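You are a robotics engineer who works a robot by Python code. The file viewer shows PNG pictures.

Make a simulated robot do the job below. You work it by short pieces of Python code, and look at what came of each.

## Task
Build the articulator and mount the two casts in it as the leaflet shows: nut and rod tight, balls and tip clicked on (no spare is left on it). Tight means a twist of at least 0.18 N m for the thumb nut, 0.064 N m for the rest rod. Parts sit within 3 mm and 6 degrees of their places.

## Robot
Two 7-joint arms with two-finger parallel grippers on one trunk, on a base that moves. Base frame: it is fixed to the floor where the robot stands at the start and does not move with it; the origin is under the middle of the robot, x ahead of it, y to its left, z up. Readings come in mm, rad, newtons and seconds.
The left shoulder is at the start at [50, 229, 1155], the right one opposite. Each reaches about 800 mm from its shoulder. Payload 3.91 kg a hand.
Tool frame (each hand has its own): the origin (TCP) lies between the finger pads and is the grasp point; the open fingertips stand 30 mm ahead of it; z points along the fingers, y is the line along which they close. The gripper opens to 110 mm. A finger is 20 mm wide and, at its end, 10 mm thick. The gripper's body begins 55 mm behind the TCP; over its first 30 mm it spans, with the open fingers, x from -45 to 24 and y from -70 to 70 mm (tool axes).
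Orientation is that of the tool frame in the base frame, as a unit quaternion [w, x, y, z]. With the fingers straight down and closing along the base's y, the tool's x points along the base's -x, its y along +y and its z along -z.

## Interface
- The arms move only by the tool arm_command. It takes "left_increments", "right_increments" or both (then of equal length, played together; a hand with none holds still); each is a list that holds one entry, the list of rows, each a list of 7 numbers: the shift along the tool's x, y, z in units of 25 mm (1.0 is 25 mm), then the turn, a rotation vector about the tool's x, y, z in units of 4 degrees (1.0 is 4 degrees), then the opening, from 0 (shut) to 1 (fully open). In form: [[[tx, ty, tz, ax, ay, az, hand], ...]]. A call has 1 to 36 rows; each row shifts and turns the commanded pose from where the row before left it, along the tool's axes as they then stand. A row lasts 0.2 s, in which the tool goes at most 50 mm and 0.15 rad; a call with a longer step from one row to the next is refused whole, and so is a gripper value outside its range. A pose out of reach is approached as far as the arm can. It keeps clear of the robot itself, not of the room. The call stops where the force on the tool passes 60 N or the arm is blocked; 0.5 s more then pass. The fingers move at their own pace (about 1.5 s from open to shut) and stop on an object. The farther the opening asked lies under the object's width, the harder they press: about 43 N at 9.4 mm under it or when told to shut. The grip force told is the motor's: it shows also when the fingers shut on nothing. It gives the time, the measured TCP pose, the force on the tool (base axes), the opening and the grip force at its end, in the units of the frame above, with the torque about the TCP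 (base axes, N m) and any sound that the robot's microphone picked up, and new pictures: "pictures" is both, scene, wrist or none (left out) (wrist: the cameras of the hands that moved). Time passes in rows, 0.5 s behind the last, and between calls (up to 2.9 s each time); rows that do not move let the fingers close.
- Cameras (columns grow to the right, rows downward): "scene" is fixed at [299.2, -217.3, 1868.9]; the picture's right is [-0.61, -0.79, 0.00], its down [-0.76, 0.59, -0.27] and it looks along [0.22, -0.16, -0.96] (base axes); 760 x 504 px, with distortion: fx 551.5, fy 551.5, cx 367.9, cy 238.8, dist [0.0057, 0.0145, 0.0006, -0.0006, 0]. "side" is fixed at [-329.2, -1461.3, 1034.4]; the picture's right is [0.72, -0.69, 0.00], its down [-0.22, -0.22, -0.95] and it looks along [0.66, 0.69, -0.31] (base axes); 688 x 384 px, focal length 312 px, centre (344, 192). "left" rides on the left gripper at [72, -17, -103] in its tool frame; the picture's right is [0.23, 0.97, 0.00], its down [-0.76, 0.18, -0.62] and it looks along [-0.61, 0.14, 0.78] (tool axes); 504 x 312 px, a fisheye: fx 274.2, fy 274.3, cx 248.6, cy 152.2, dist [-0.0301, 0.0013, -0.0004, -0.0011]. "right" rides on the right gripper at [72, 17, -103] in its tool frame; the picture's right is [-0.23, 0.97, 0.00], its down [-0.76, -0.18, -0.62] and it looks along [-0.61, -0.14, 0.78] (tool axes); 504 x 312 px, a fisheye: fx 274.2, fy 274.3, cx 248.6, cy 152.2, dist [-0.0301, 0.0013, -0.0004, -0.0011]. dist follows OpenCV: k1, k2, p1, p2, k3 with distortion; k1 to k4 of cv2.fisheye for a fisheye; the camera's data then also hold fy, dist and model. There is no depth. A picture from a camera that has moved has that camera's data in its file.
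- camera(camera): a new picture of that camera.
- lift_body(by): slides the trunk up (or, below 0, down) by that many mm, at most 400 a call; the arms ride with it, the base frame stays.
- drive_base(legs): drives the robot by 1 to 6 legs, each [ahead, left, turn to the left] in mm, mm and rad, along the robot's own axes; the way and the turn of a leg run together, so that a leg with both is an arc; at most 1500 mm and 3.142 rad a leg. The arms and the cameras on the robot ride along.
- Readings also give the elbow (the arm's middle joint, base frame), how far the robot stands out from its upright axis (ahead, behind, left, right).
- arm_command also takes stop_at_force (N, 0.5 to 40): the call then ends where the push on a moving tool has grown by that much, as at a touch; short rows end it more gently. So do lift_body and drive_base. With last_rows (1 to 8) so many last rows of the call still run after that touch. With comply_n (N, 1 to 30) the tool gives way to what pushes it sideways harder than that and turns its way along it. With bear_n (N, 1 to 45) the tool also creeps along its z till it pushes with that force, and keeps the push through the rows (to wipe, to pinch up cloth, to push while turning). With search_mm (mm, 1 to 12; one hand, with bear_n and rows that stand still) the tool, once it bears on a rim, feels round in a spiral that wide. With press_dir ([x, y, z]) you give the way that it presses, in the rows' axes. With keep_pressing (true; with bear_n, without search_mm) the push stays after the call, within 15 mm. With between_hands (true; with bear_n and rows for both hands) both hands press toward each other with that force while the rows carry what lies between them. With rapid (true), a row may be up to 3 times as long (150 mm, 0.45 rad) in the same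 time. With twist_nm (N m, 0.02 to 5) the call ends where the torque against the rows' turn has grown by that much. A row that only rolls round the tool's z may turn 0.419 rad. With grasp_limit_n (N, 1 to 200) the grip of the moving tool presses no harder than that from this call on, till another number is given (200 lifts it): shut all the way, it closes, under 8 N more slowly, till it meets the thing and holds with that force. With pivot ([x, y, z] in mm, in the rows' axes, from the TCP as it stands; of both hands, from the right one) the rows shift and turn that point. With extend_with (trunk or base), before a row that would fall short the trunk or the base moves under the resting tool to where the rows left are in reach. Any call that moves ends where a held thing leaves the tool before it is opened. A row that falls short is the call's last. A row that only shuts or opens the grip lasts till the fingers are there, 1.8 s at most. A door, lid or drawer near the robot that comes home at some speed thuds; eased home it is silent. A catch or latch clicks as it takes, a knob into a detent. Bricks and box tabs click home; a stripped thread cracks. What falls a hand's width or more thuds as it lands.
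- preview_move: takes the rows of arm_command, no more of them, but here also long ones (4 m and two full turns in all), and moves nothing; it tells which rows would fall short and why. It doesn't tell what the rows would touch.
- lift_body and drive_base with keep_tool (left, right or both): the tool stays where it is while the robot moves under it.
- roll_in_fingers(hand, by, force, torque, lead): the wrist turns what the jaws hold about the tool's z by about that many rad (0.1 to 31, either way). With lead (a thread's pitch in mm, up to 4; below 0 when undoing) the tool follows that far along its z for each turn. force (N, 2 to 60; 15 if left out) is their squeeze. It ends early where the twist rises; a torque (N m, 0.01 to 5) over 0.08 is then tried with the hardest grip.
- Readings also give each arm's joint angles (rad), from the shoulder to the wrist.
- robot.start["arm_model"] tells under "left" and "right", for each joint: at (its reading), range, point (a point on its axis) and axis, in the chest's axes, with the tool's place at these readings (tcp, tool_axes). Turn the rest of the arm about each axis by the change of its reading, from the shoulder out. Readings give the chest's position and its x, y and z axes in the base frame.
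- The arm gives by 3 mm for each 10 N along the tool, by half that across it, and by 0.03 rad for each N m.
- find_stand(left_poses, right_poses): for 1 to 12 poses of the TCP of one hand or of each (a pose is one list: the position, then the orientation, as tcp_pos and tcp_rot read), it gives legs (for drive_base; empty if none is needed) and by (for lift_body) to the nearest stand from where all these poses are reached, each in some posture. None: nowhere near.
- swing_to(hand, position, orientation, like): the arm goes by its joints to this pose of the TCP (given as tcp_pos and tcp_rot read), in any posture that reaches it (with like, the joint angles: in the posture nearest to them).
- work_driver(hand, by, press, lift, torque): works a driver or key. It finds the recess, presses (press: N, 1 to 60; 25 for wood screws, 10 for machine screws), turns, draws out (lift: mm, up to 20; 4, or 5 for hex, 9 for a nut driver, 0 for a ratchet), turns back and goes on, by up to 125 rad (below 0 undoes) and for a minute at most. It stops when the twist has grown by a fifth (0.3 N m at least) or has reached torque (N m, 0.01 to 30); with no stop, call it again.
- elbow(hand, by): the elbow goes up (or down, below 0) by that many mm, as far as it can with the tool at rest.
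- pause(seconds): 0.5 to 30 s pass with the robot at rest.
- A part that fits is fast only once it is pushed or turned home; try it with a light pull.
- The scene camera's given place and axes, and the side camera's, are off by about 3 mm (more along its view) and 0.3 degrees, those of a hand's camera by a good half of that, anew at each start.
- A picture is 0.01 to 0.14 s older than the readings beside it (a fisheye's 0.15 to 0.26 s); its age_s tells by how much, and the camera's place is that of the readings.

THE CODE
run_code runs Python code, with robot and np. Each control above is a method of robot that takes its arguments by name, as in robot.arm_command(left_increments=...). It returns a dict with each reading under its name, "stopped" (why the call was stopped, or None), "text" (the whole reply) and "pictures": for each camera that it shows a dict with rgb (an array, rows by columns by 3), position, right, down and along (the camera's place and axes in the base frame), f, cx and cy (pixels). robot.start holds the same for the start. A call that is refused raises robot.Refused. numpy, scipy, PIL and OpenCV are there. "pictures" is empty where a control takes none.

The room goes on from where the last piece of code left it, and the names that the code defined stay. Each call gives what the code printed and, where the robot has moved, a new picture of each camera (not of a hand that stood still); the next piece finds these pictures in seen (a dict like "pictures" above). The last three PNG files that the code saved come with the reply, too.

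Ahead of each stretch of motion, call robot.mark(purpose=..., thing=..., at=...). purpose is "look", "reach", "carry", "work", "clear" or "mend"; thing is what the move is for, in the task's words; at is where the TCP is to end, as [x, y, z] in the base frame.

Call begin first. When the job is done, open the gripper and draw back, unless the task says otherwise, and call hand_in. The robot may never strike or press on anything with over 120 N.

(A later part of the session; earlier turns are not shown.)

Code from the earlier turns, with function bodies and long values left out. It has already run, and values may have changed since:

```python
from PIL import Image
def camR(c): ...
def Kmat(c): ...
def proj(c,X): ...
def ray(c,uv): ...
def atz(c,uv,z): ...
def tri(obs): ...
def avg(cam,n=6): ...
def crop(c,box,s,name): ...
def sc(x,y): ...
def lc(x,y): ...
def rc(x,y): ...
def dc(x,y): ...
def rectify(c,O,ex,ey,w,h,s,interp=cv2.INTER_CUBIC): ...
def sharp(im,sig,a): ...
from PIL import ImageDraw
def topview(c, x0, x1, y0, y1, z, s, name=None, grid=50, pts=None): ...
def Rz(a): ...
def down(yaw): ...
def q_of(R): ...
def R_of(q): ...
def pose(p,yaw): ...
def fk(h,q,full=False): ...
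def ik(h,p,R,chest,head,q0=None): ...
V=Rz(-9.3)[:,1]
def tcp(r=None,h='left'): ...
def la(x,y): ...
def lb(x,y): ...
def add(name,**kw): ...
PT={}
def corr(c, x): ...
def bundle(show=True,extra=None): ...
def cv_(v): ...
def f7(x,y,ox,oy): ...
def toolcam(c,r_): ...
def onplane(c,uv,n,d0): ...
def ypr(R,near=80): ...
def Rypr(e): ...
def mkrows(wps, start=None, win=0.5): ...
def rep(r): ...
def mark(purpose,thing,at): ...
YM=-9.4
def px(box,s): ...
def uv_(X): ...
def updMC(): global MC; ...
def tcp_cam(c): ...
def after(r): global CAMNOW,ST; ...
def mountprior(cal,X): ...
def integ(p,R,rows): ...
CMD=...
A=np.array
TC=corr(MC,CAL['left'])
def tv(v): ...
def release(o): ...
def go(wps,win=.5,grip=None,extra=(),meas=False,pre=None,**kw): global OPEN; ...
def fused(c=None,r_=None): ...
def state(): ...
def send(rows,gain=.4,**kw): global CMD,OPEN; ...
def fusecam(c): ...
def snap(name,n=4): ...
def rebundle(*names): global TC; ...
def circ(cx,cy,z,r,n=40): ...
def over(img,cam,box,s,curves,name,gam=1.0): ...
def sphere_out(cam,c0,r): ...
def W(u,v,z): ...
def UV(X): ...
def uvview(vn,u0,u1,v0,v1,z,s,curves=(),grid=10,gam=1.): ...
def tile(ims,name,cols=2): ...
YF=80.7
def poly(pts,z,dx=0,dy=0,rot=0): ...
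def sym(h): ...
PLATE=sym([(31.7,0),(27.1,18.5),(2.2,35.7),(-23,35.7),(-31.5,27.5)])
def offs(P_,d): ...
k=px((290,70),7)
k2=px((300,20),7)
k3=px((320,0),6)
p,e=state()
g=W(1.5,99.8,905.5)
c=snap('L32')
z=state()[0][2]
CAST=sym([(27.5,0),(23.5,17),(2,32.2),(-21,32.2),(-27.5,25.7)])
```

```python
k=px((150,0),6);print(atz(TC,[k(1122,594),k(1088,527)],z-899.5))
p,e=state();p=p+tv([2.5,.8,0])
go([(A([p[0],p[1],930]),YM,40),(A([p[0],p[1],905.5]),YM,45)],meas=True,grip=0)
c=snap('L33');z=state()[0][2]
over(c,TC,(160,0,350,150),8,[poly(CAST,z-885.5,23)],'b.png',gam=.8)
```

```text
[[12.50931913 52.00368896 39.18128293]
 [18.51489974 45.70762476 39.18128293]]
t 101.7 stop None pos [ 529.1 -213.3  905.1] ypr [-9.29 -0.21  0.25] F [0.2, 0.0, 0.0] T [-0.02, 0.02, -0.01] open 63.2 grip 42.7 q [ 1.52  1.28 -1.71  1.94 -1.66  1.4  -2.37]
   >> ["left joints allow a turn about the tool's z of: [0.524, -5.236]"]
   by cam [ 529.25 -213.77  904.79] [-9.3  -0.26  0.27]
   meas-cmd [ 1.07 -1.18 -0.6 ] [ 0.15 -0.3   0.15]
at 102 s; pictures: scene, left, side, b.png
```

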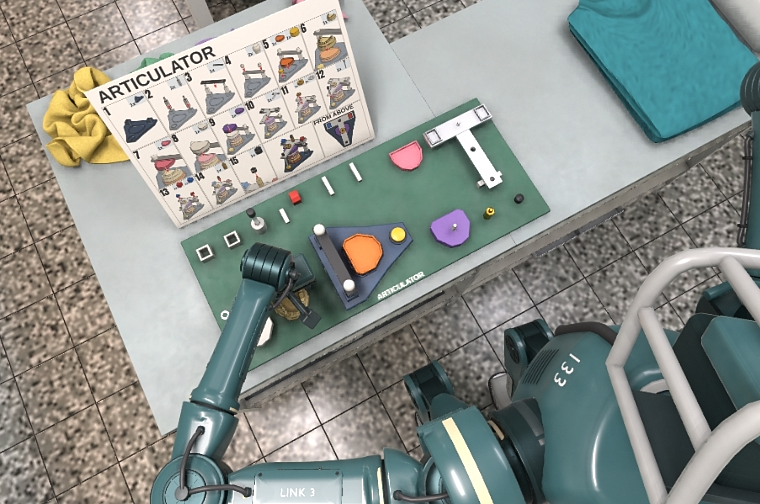

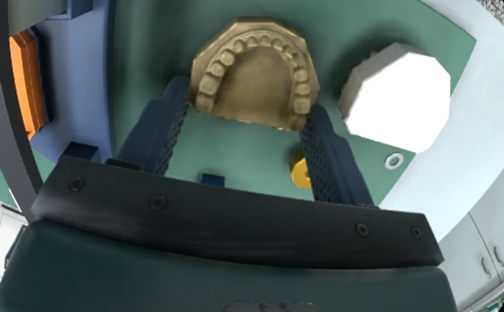

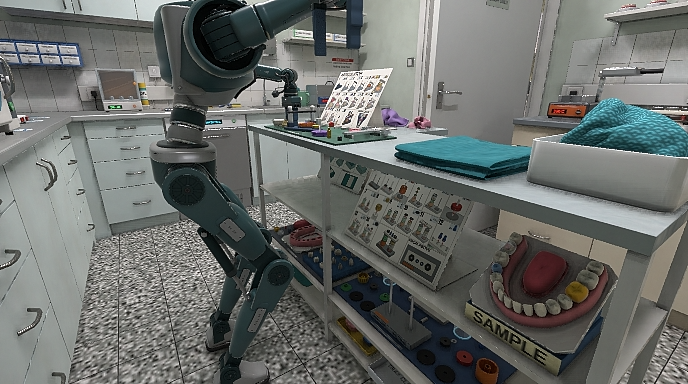

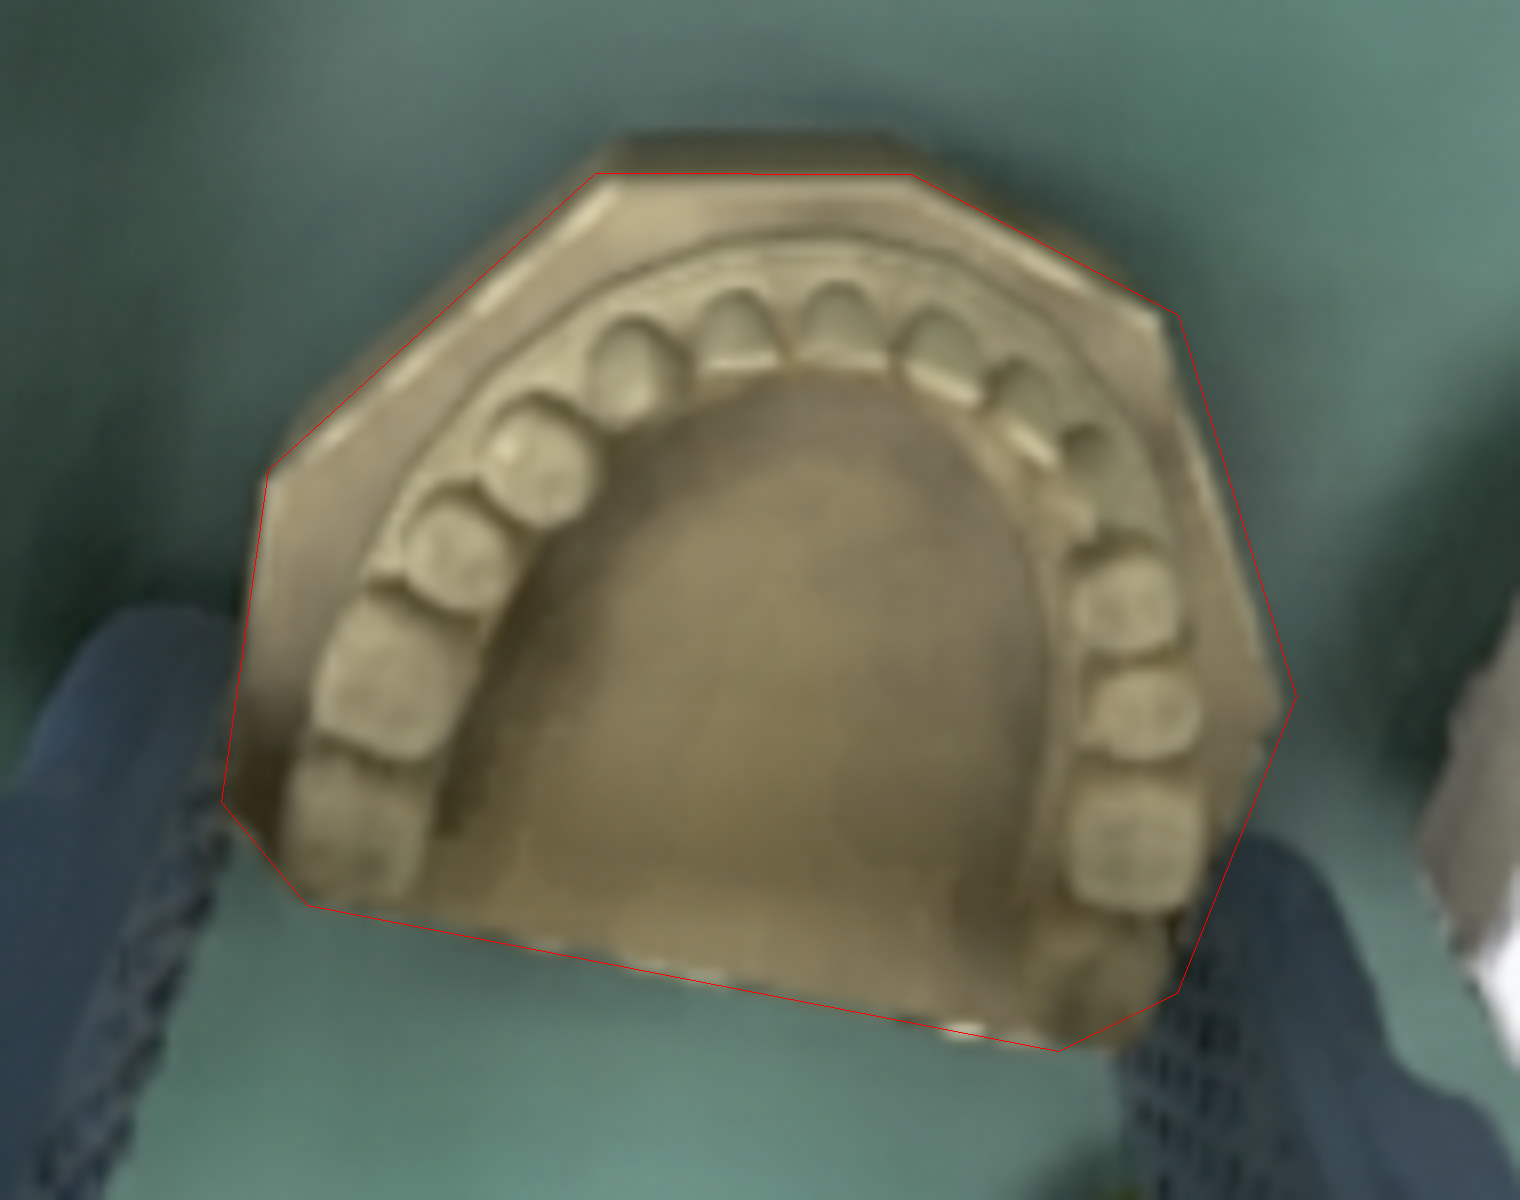

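```python
tp=W(-.7,-35.8,939)
mark('carry','lower cast',W(-.7,-35.8,930))
p0=CMD[0]
go([(p0+[0,0,40],YM,80),(W(1,85,1022),20,130),(W(0,-36,1022),YF,130),(tp+[0,0,18],YF,110),(tp,YF,45)])
c=snap('L34');z=state()[0][2];print(z)
over(c,TC,(160,0,350,150),8,[poly(CAST,19.3,22.8,-.3),poly(CAST,36.8,22.8,-.3),poly(PLATE,z-897.6,22.8,-.3)],'b.png',gam=.8)
```

```text
t 106.4 stop None pos [ 505.4 -346.8  939.2] ypr [8.076e+01 1.000e-02 1.600e-01] F [-0.6, -0.8, -0.4] T [0.04, 0.01, 0.02] open 63.2 grip 42.5 q [ 1.6   0.94 -1.69  1.99 -1.59  1.48 -0.42]
   >> ["left joints allow a turn about the tool's z of: [2.443, -3.316]"]
   by cam [ 505.2 -346.7  939.9] [80.71  0.12  0.2 ]
   meas-cmd [-0.62  0.22  0.9 ] [0.01 0.12 0.2 ]
939.8998123835011
at 106 s; pictures: scene, left, side, b.png
```

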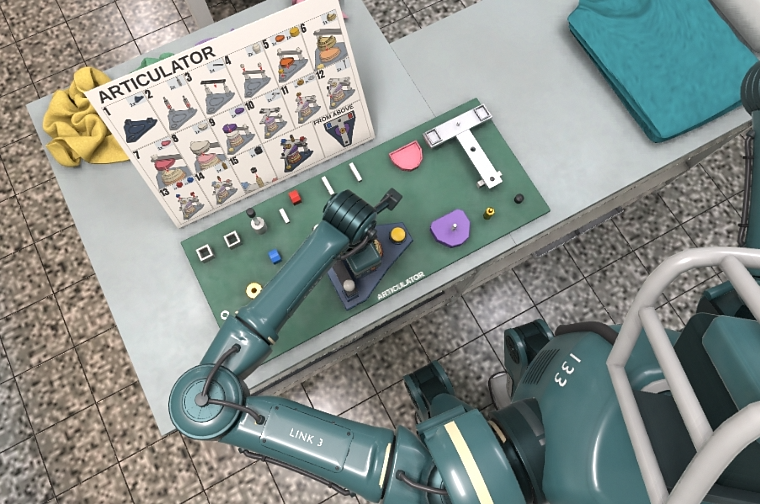

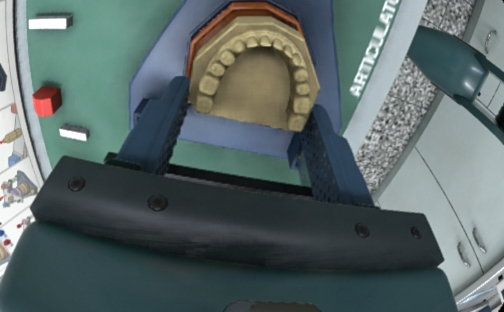

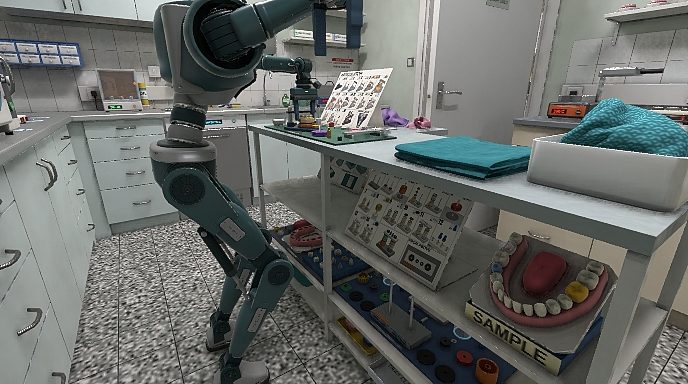

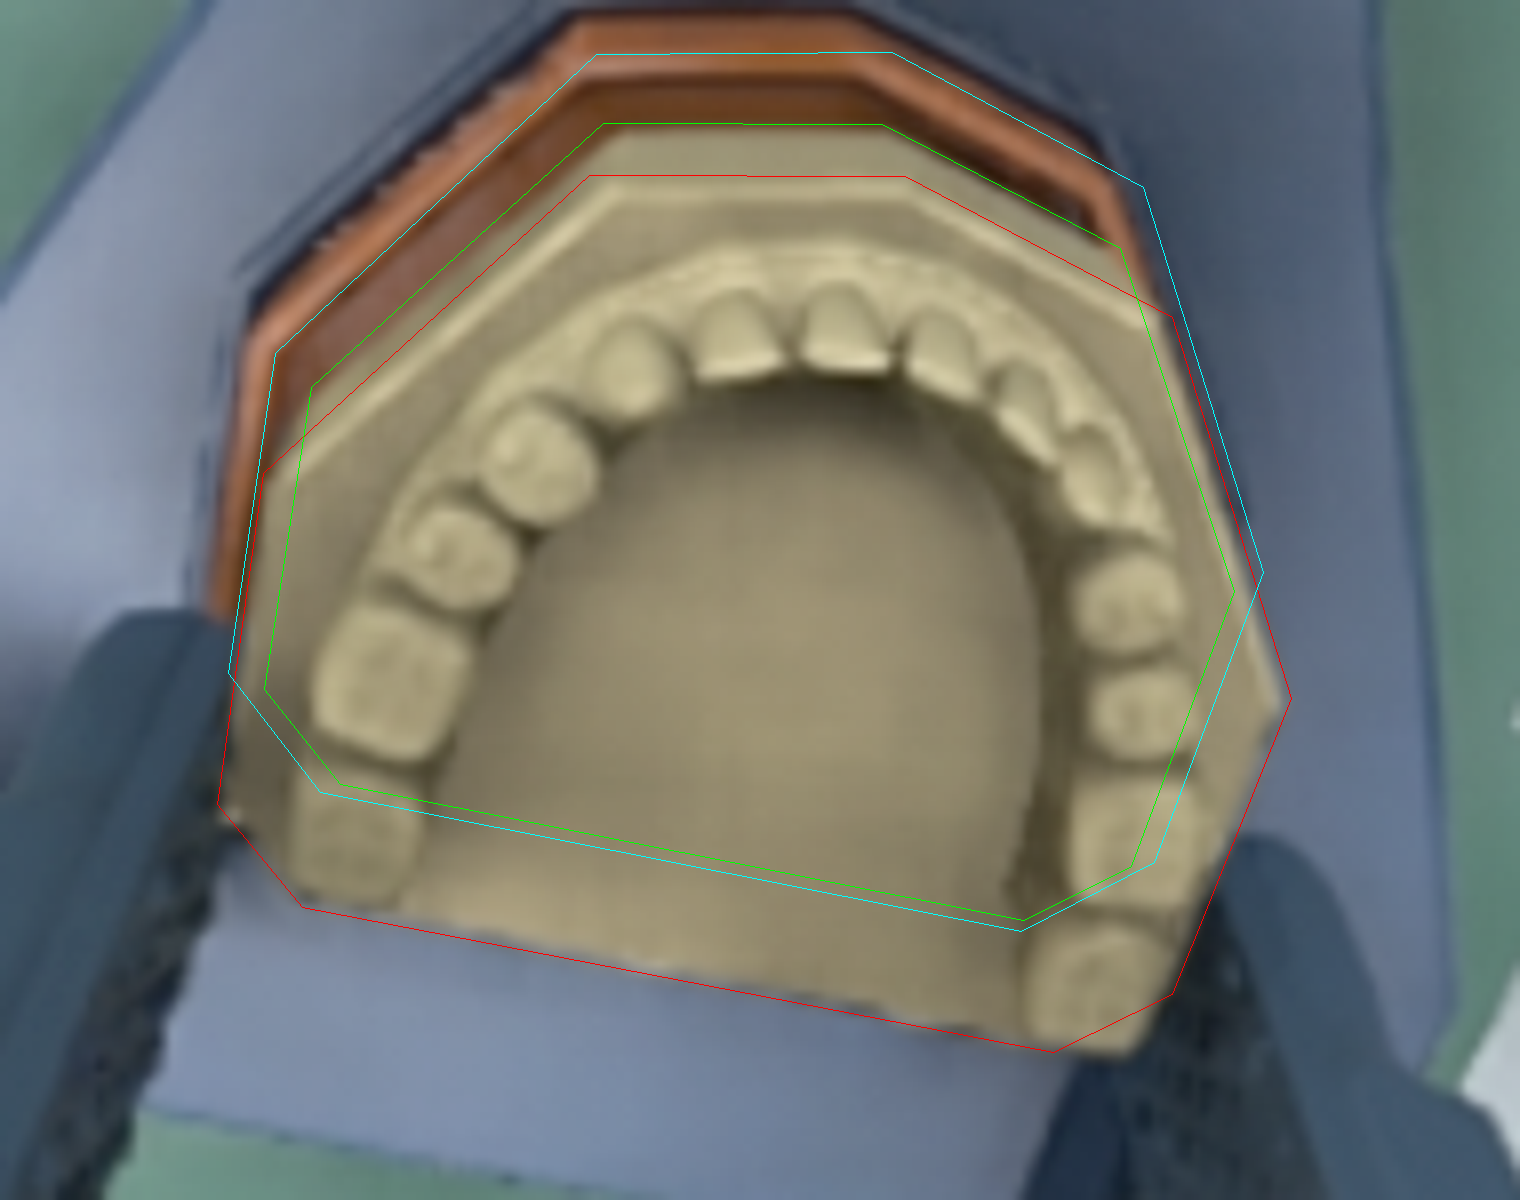

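```python
p,e=state();p=p+tv([.3,-1.7,0]);e=A([YF-.2,0,0])
go([(A([p[0],p[1],936]),e,9),(A([p[0],p[1],925]),e,13)],meas=True,stop_at_force=5)
c=snap('L35');z=state()[0][2];print(z)
over(c,TC,(160,0,350,150),8,[poly(CAST,19.3,22.8,-.3),poly(PLATE,z-897.6,22.8,-.3)],'b.png',gam=.8)
```

```text
t 108.7 stop stopped in row 9 (left hand): the force on the tool changed by as much as was asked; the commanded pose now lies on the row's line, as far along as the tool got pos [ 507.2 -347.   931.4] ypr [ 8.067e+01 -3.200e-01  3.000e-02] F [-0.4, 0.1, 1.0] T [-0.03, 0.05, -0.03] open 63.2 grip 42.9 q [ 1.58  0.93 -1.7   1.98 -1.61  1.46 -0.42]
   >> ["left joints allow a turn about the tool's z of: [2.443, -3.316]", "stopped in row 9 (left hand): the force on the tool changed by as much as was asked; the commanded pose now lies on the row's line, as far along as the tool got"]
   by cam [ 506.59 -346.82  930.92] [ 8.068e+01 -3.200e-01  5.000e-02]
930.9161952566611
at 109 s; pictures: scene, left, side, b.png
```

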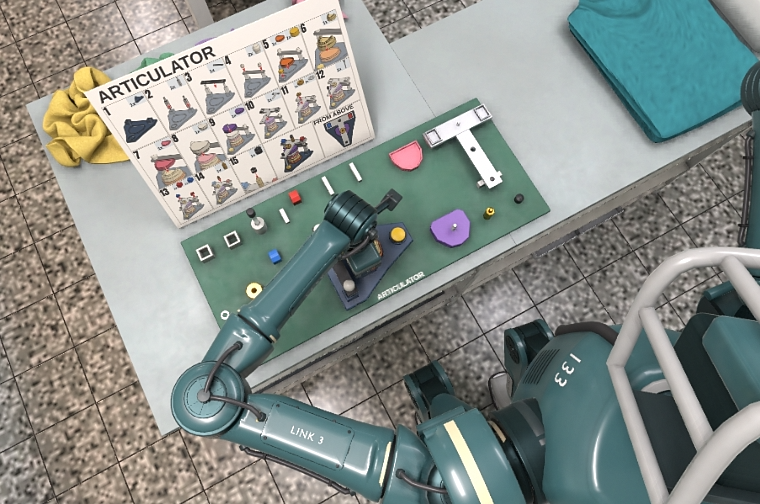

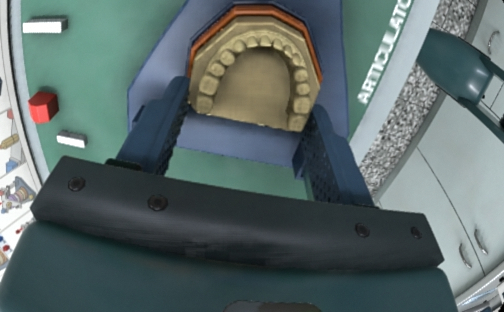

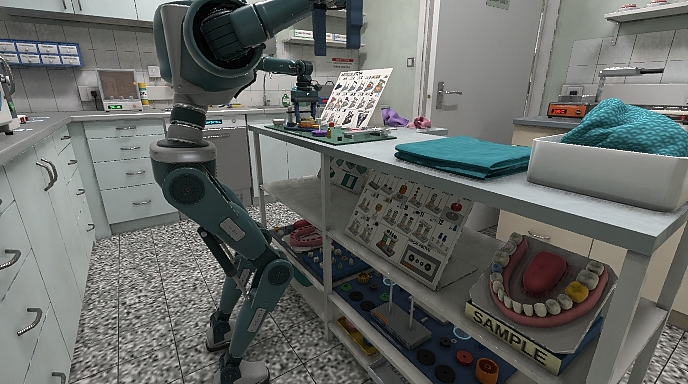

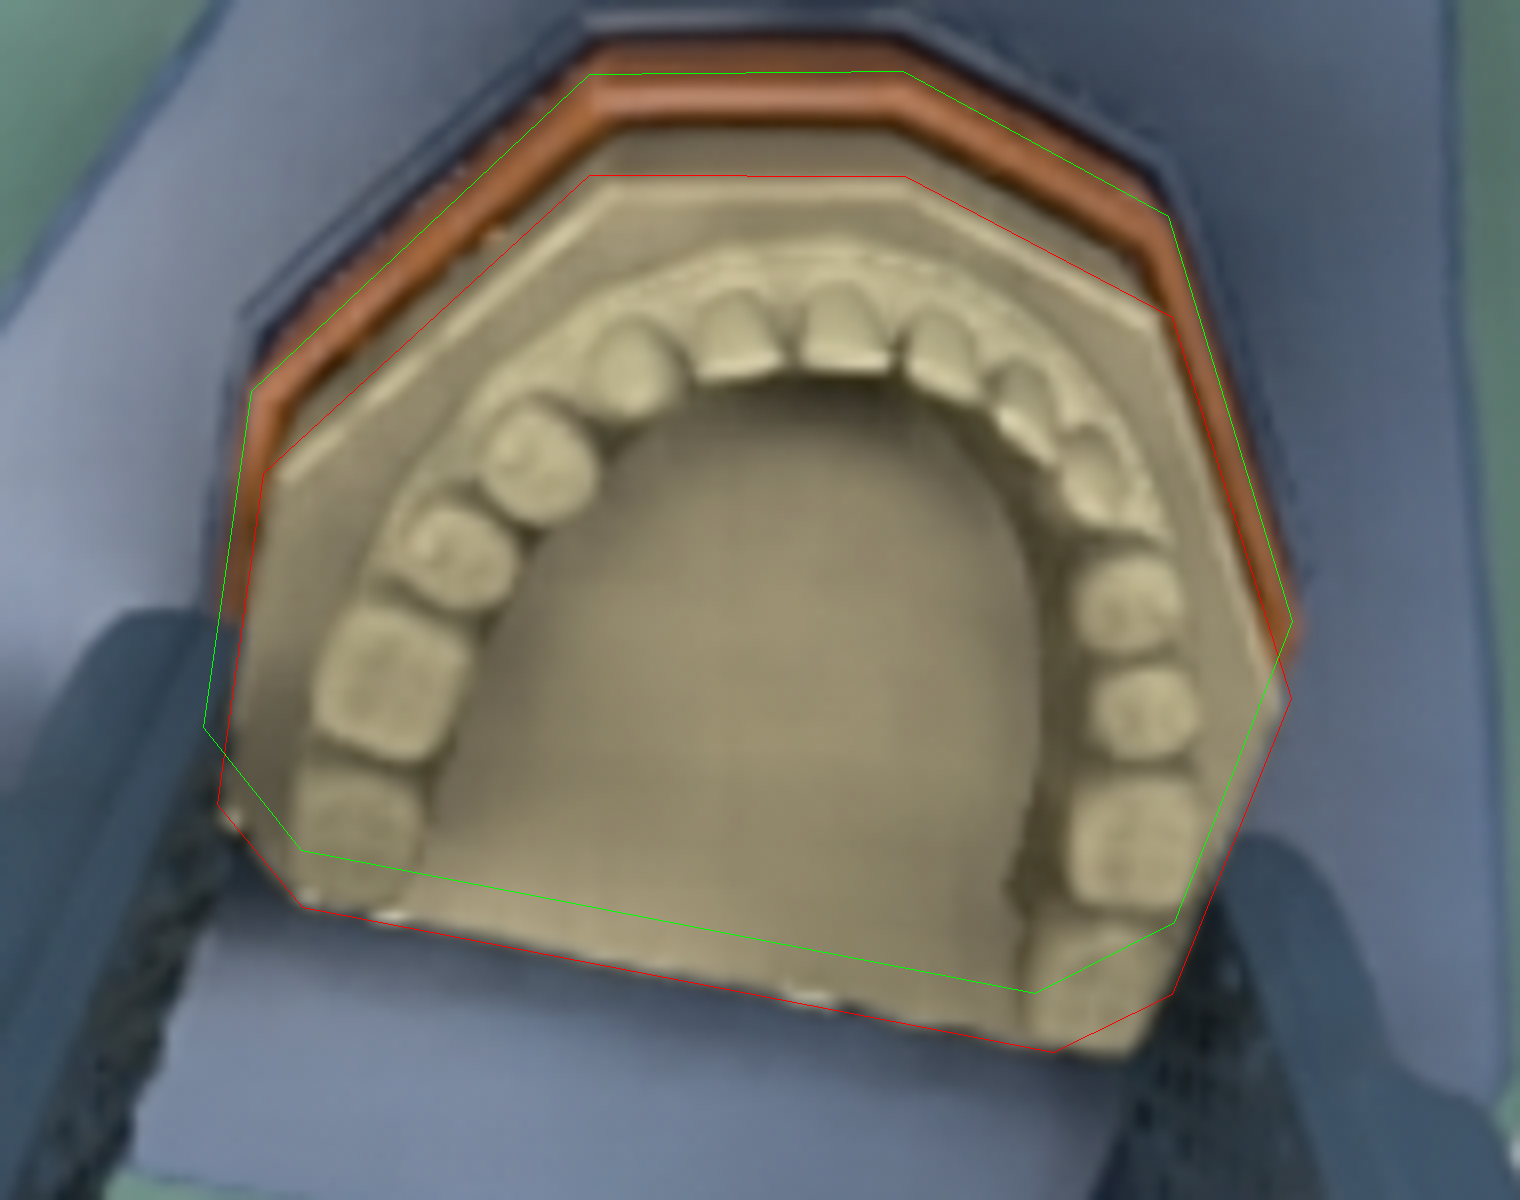

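```python
def toolview(c,x0,x1,y0,y1,z,s,curves=(),grid=10,gam=1.):
    t=dict(TC);t['rgb']=c['rgb']
    im=rectify(t,A([x1,y0,z],float),A([0,1.,0]),A([-1.,0,0]),y1-y0,x1-x0,s);im=Image.fromarray((255*(im/255.)**gam).astype(np.uint8));d=ImageDraw.Draw(im)
    for x in np.arange(np.ceil(x0/grid)*grid,x1,grid):
        d.text((2,(x1-x)*s-5),str(int(x)),fill=(255,255,0))
        for y in np.arange(np.ceil(y0/grid)*grid,y1,grid):
            a,b=(y-y0)*s,(x1-x)*s; d.line([(a-2,b),(a+2,b)],fill=(255,0,0));d.line([(a,b-2),(a,b+2)],fill=(255,0,0))
    for y in np.arange(np.ceil(y0/grid)*grid,y1,grid): d.text(((y-y0)*s-8,2),str(int(y)),fill=(255,255,0))
    cols=[(255,0,255),(0,255,0),(0,255,255),(255,0,0)]
    for i,L in enumerate(curves): d.line([((p[1]-y0)*s,(x1-p[0])*s) for p in L],fill=cols[i%4])
    return im
PINK=sym([(25.3,8.5),(15.5,22.7),(-4,30.6),(-25.3,30.6)])
# triangulate teeth from L32 and L33
print(tri([(cv_('L32'),px((150,0),6)(877,438)),(cv_('L33'),px((160,0),8)(1138,847)),(cv_('L12'),px((300,20),7)(608,486))]))
tile([toolview(c,-10,60,-40,40,6.8,11,[poly(PINK,0,24.5,-.3),poly(offs(PINK,-2.7),0,24.5,-.3)]),toolview(c,-10,60,-40,40,19.3,11,[poly(PINK,0,24.5,-.3),poly(offs(PINK,-2.7),0,24.5,-.3)])],'a.png')
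```

```text
(array([ 513.86836604, -189.50331462,  899.61288394]), [array([-1. ,  0.4]), array([ 1.2, -0.2]), array([ 0. , -0.2])])
at 109 s; pictures: a.png
```

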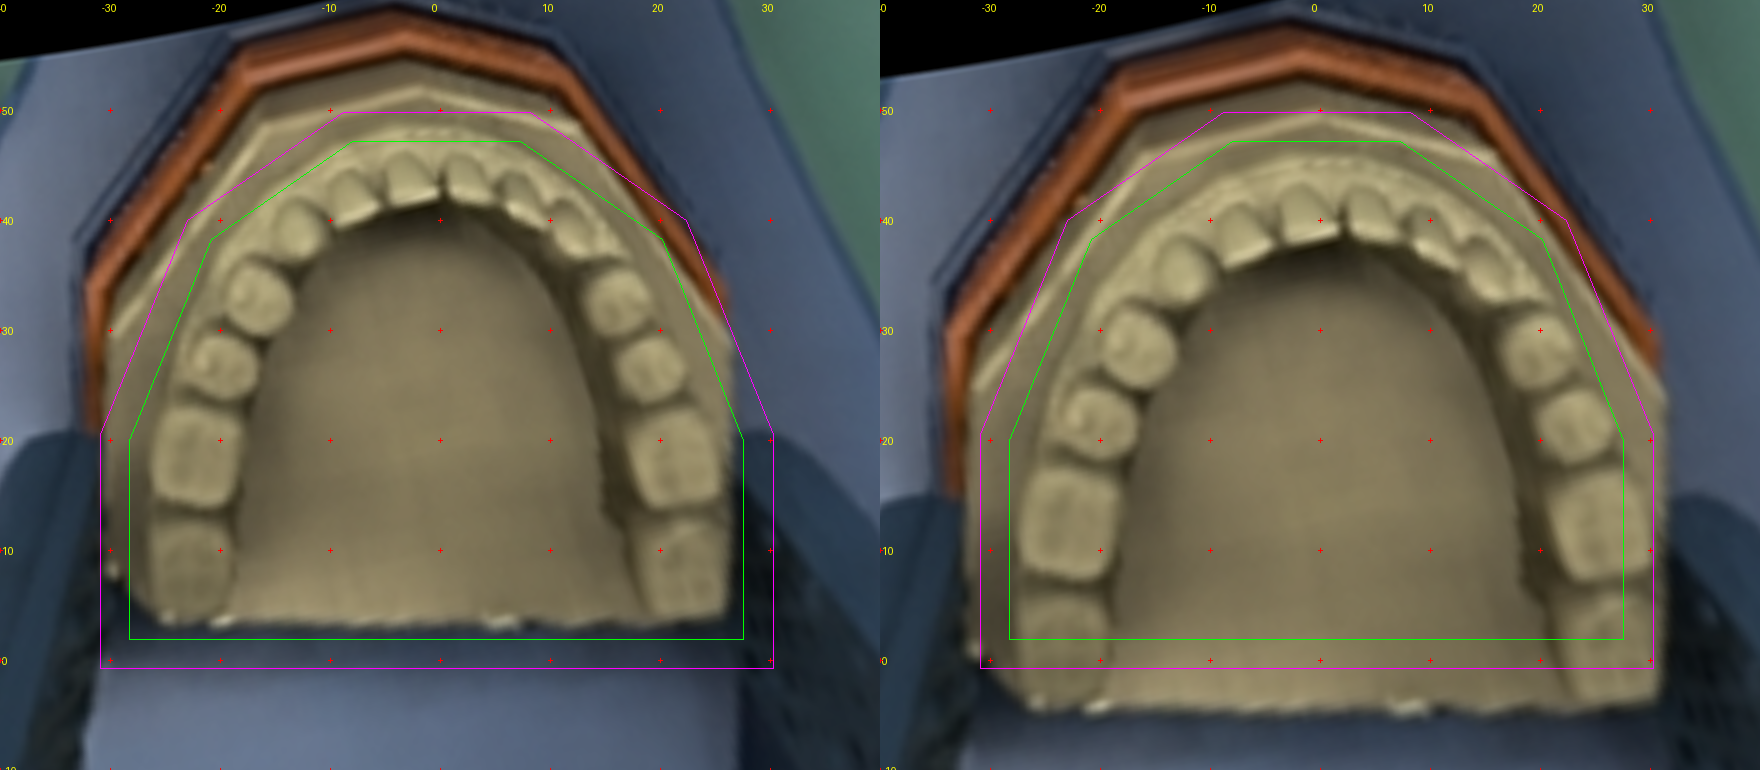

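```python
print(UV(state()[0]),UV([PT['armH1'],PT['armH2'],PT['armS'],PT['stud'],PT['rod'],PT['tip']]).round(1))
tile([uvview(v,-15,175,-420,-185,891,4.4) for v in ('S0','L1')],'a.png')
tile([uvview(v,-80,0,-265,-185,884,9) for v in ('S0','L1','L22','L20')],'b.png')
```

```text
[[ 3.80869544e-02 -3.55837603e+01  9.30916195e+02]] [[  10.7 -340.   890.7]
 [  81.1 -340.8  889.9]
 [ 140.4 -342.1  893.1]
 [ -38.1 -224.2  907.2]
 [ -44.3 -299.5  900. ]
 [ -45.3 -369.4  880.9]]
at 109 s; pictures: b.png
```

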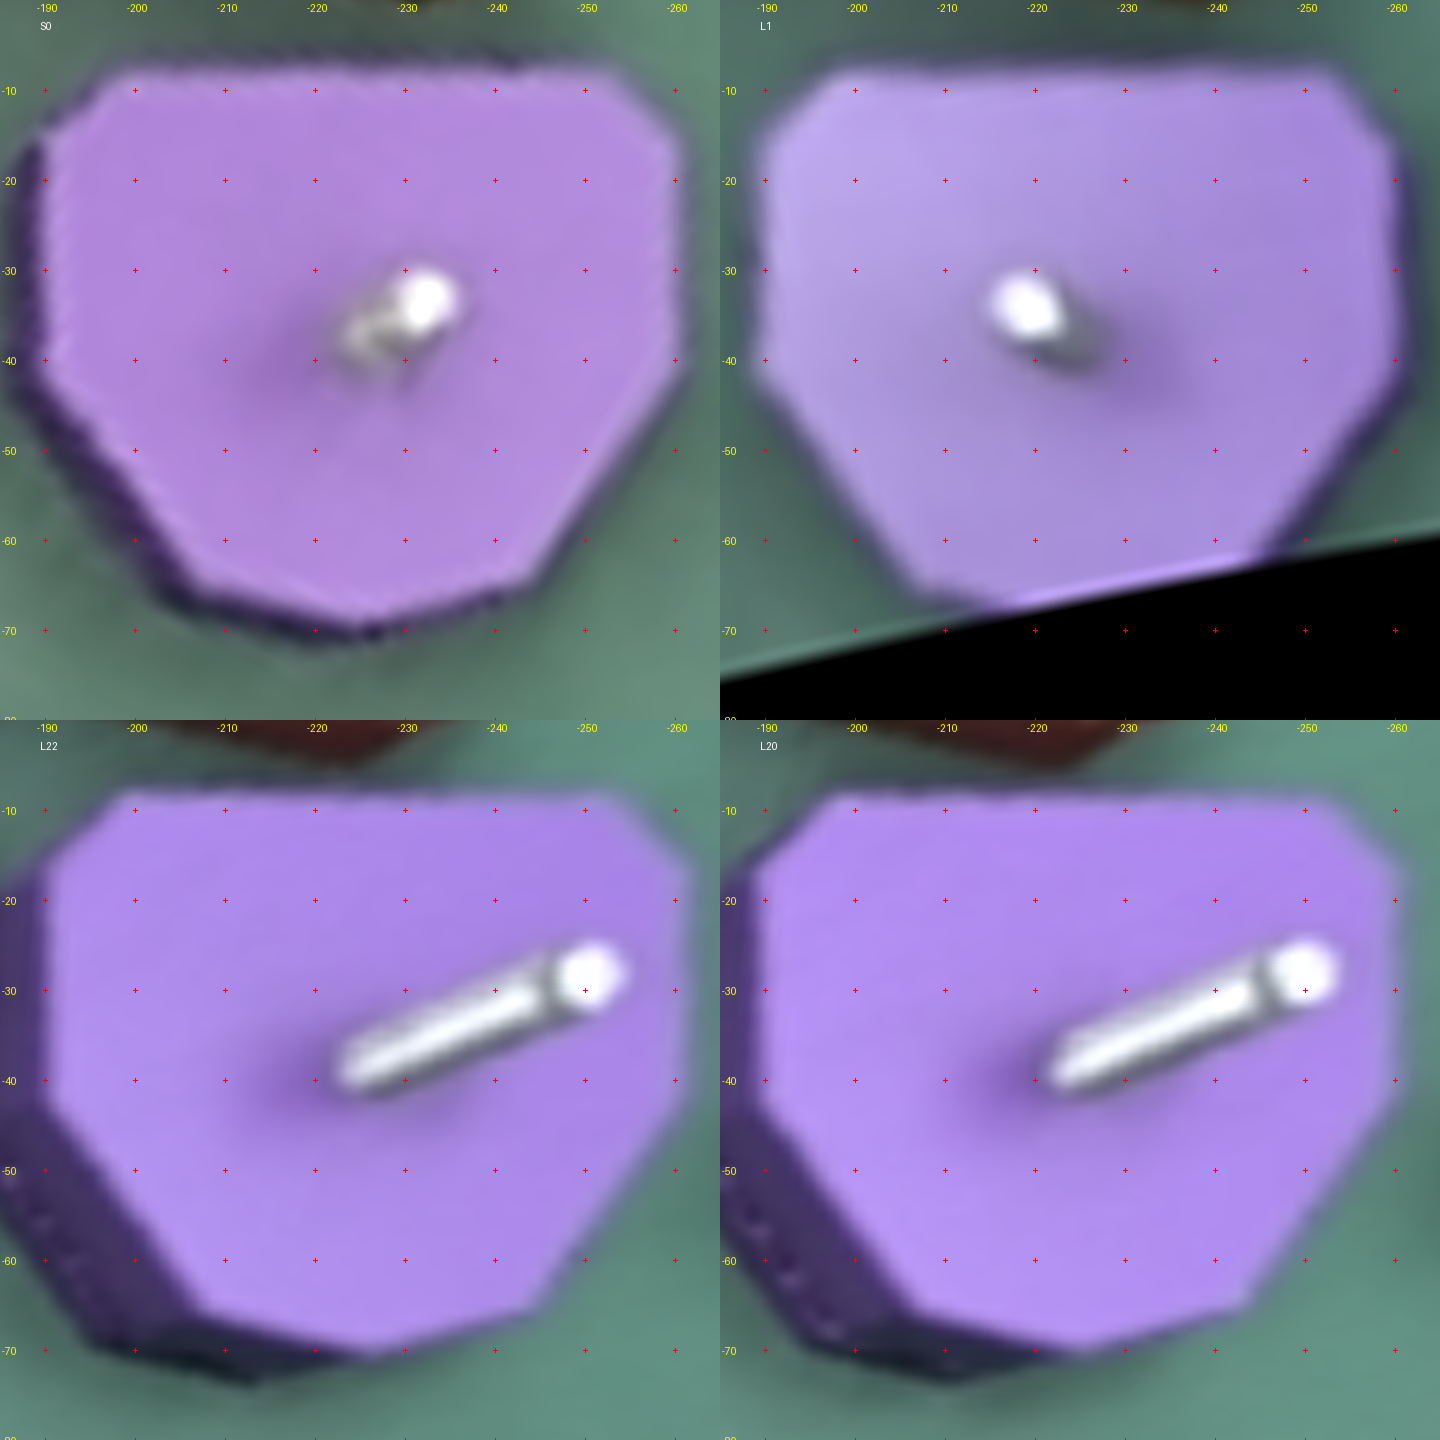

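```python
tile([uvview(v,-15,175,-420,-185,891,4.0) for v in ('S0','L1')],'c.png')
```

```text
at 109 s; pictures: c.png
```

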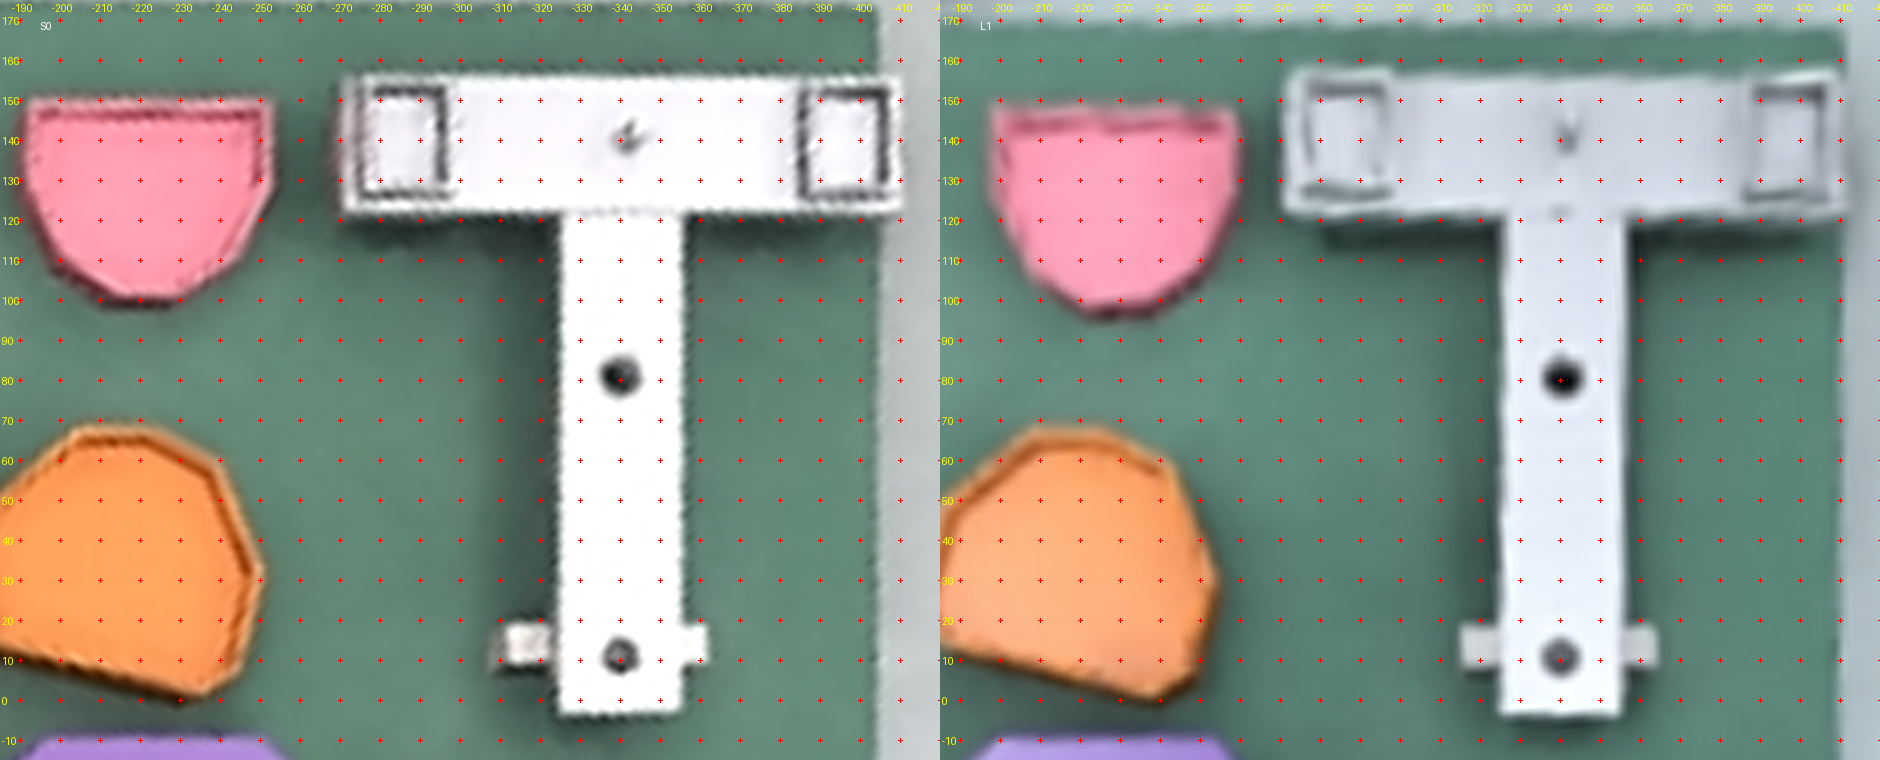

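```python
p,e=state()
mark('clear','lower cast',p+[0,0,50])
go([(p+[0,0,50]-8*V,YF,110)],pre=75)
c=snap('L36');crop(c,(150,0,350,160),7,'a.png')
g=W(129.2,-225,901.5)
mark('reach','pink wax bite',g)
go([(W(15,-90,985),YF,150,66),(g+[0,0,50],YF,180),(g,YF,70)],grip=0,grasp_limit_n=20)
c=snap('L37');z=state()[0][2]
PINKr=[(y,-x) for x,y in PINK]
over(c,TC,(160,20,350,170),8,[poly(PINK,z-881,0,0,90)],'b.png',gam=.8)
```

```text
t 110.5 stop None pos [ 505.5 -354.8  980.9] ypr [80.67 -0.11 -0.4 ] F [0.5, 0.5, -0.2] T [0.02, 0.06, 0.07] open 75.0 grip 0.1 q [ 1.66  0.92 -1.63  1.99 -1.52  1.56 -0.4 ]
   >> ["left joints allow a turn about the tool's z of: [2.443, -3.316]"]
   by cam [ 505.58 -354.88  981.25] [80.75 -0.11 -0.39]
   meas-cmd [ 0.28 -0.17  0.34] [ 0.05 -0.11 -0.39]
t 114.8 stop None pos [ 604.1 -555.1  902.1] ypr [ 8.067e+01  3.200e-01 -3.000e-02] F [-0.2, 0.1, 0.5] T [0.02, 0.0, -0.02] open 48.7 grip 17.0 q [ 1.51  0.17 -1.68  1.04 -1.56  1.43 -0.59]
   >> ["left joints allow a turn about the tool's z of: [2.269, -3.491]"]
   by cam [ 603.32 -554.62  902.41] [ 8.067e+01  2.800e-01 -7.000e-02]
   meas-cmd [-0.12  0.    0.91] [-0.03  0.28 -0.07]
at 115 s; pictures: scene, left, side, a.png, b.png
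```

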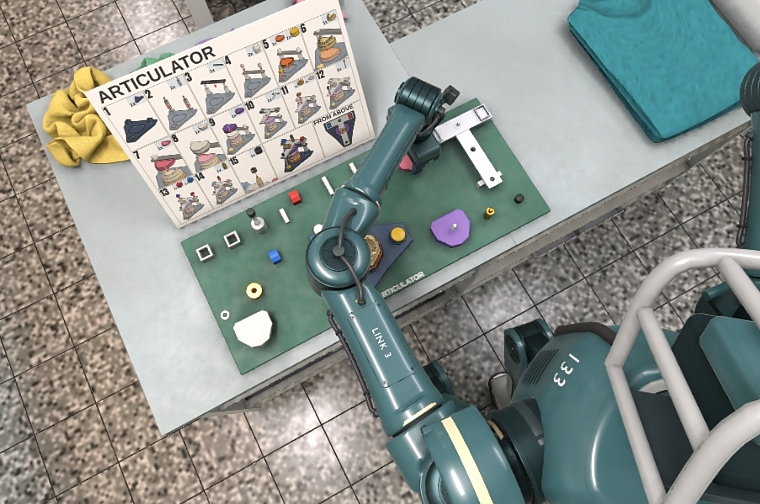

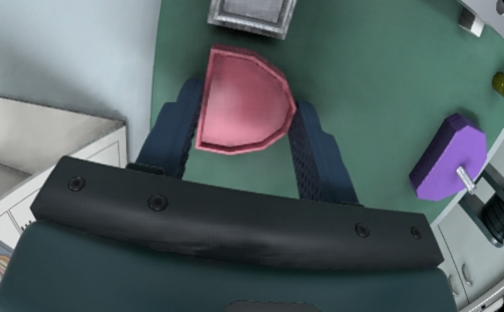

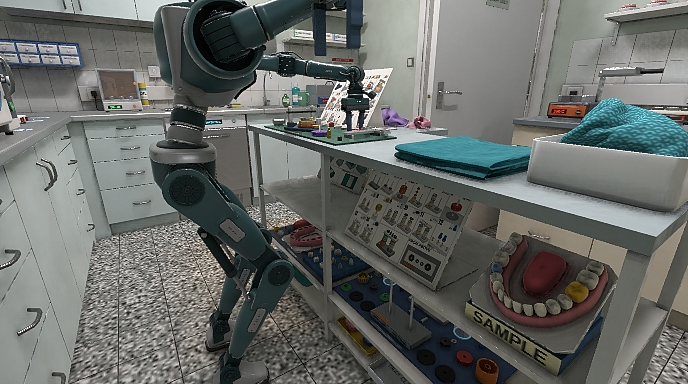

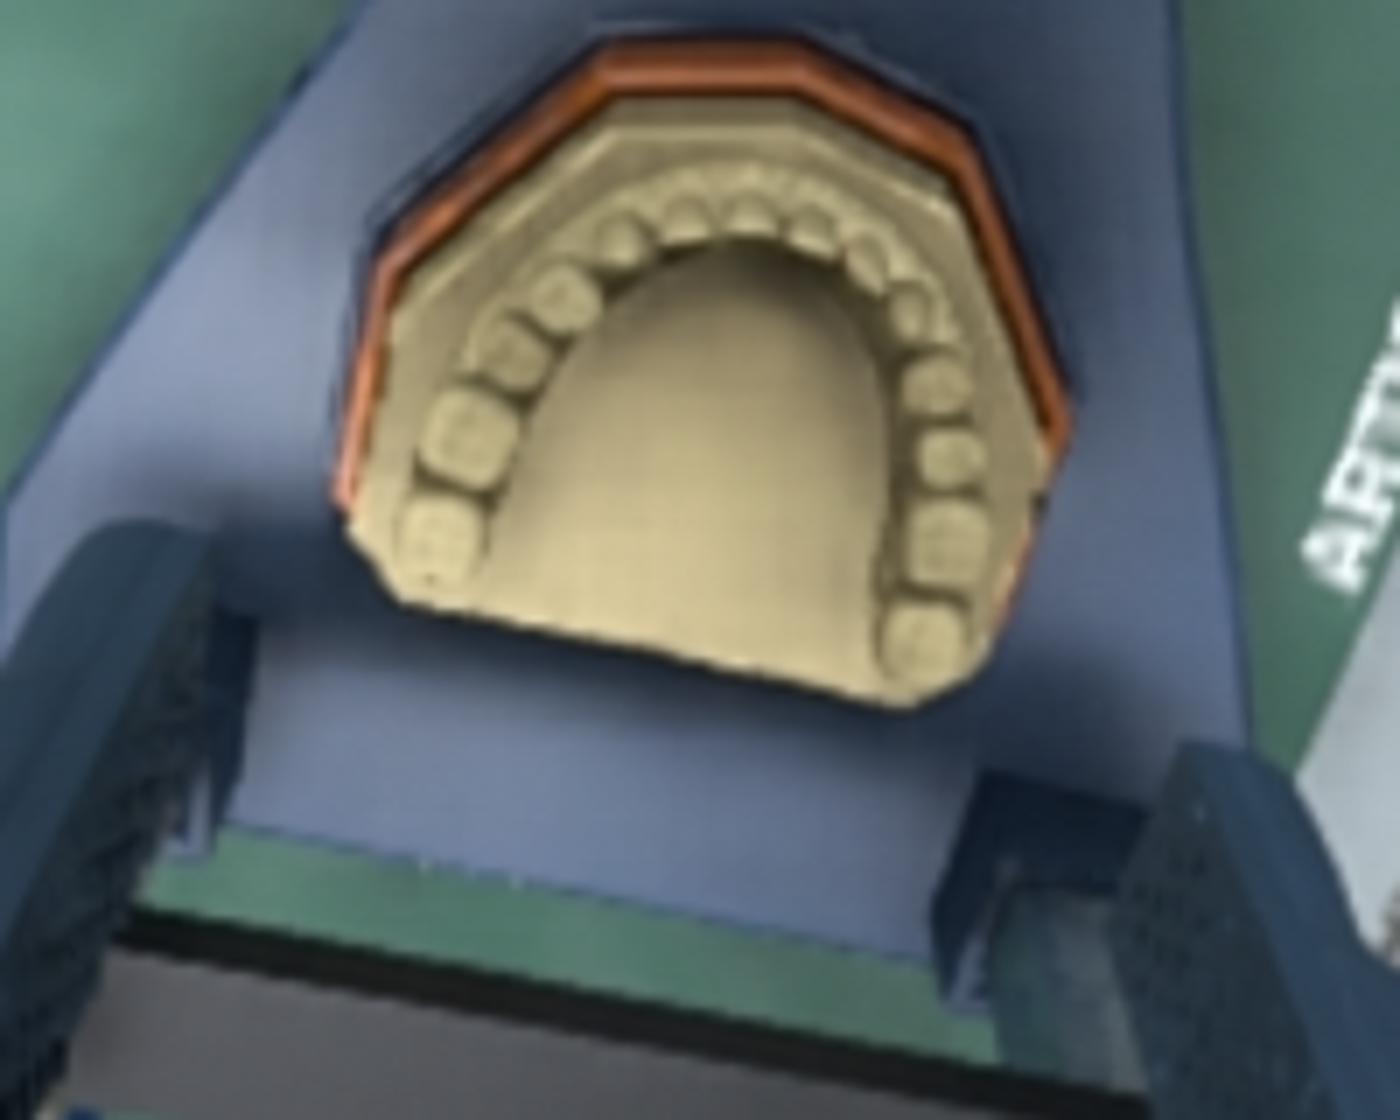

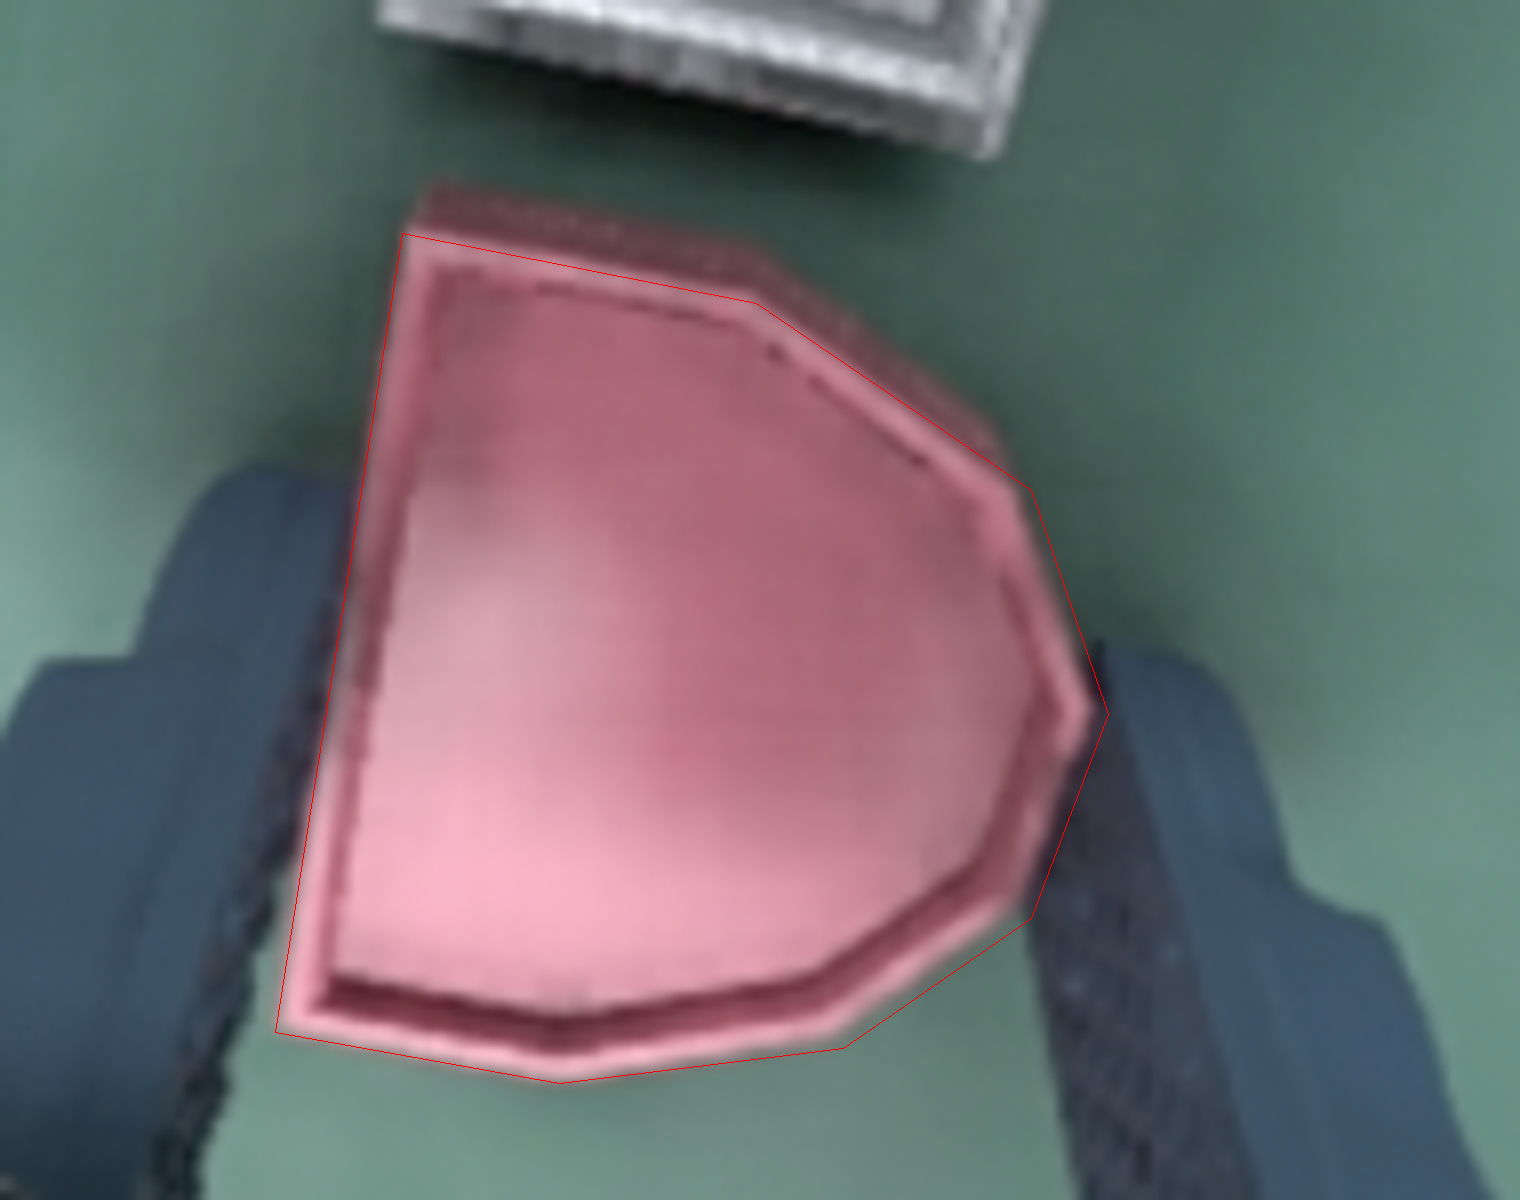

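```python
PINK=sym([(24.9,8.3),(15.2,22.3),(-3.7,30.2),(-24.9,30.2)])
tp=W(-.2,-60.5,963.5);YB=170.7
mark('carry','pink wax bite',W(-.2,-60.5,955))
p0=CMD[0]
go([(p0+[0,0,45],YF,90),(W(40,-110,990),YB-20,150),(W(-.2,-62,985),YB,120),(tp,YB,50)])
c=snap('L38');z=state()[0][2];print(z)
over(c,TC,(160,10,350,160),8,[poly(PINK,21.4,.4,-.4,90),poly(PINK,34.4,.4,-.4,90),poly(CAST,z-911.6,.4,-.4-1.7,90),poly(PLATE,z-897.6,.4,-.4-1.7,90)],'b.png',gam=.8)
```

```text
t 119.0 stop None pos [ 501.6 -371.2  963.7] ypr [1.7024e+02 1.3000e-01 2.2000e-01] F [0.1, 0.0, -0.1] T [0.03, 0.0, -0.01] open 48.6 grip 21.5 q [ 1.69  0.87 -1.7   1.97 -1.52  1.5   1.2 ]
   >> ["left joints allow a turn about the tool's z of: [4.189, -1.745]"]
   by cam [ 501.19 -371.31  963.71] [1.7026e+02 6.0000e-02 2.2000e-01]
   meas-cmd [-1.13  0.06  0.21] [-0.44  0.06  0.22]
963.7109698758885
at 119 s; pictures: scene, left, side, b.png
```

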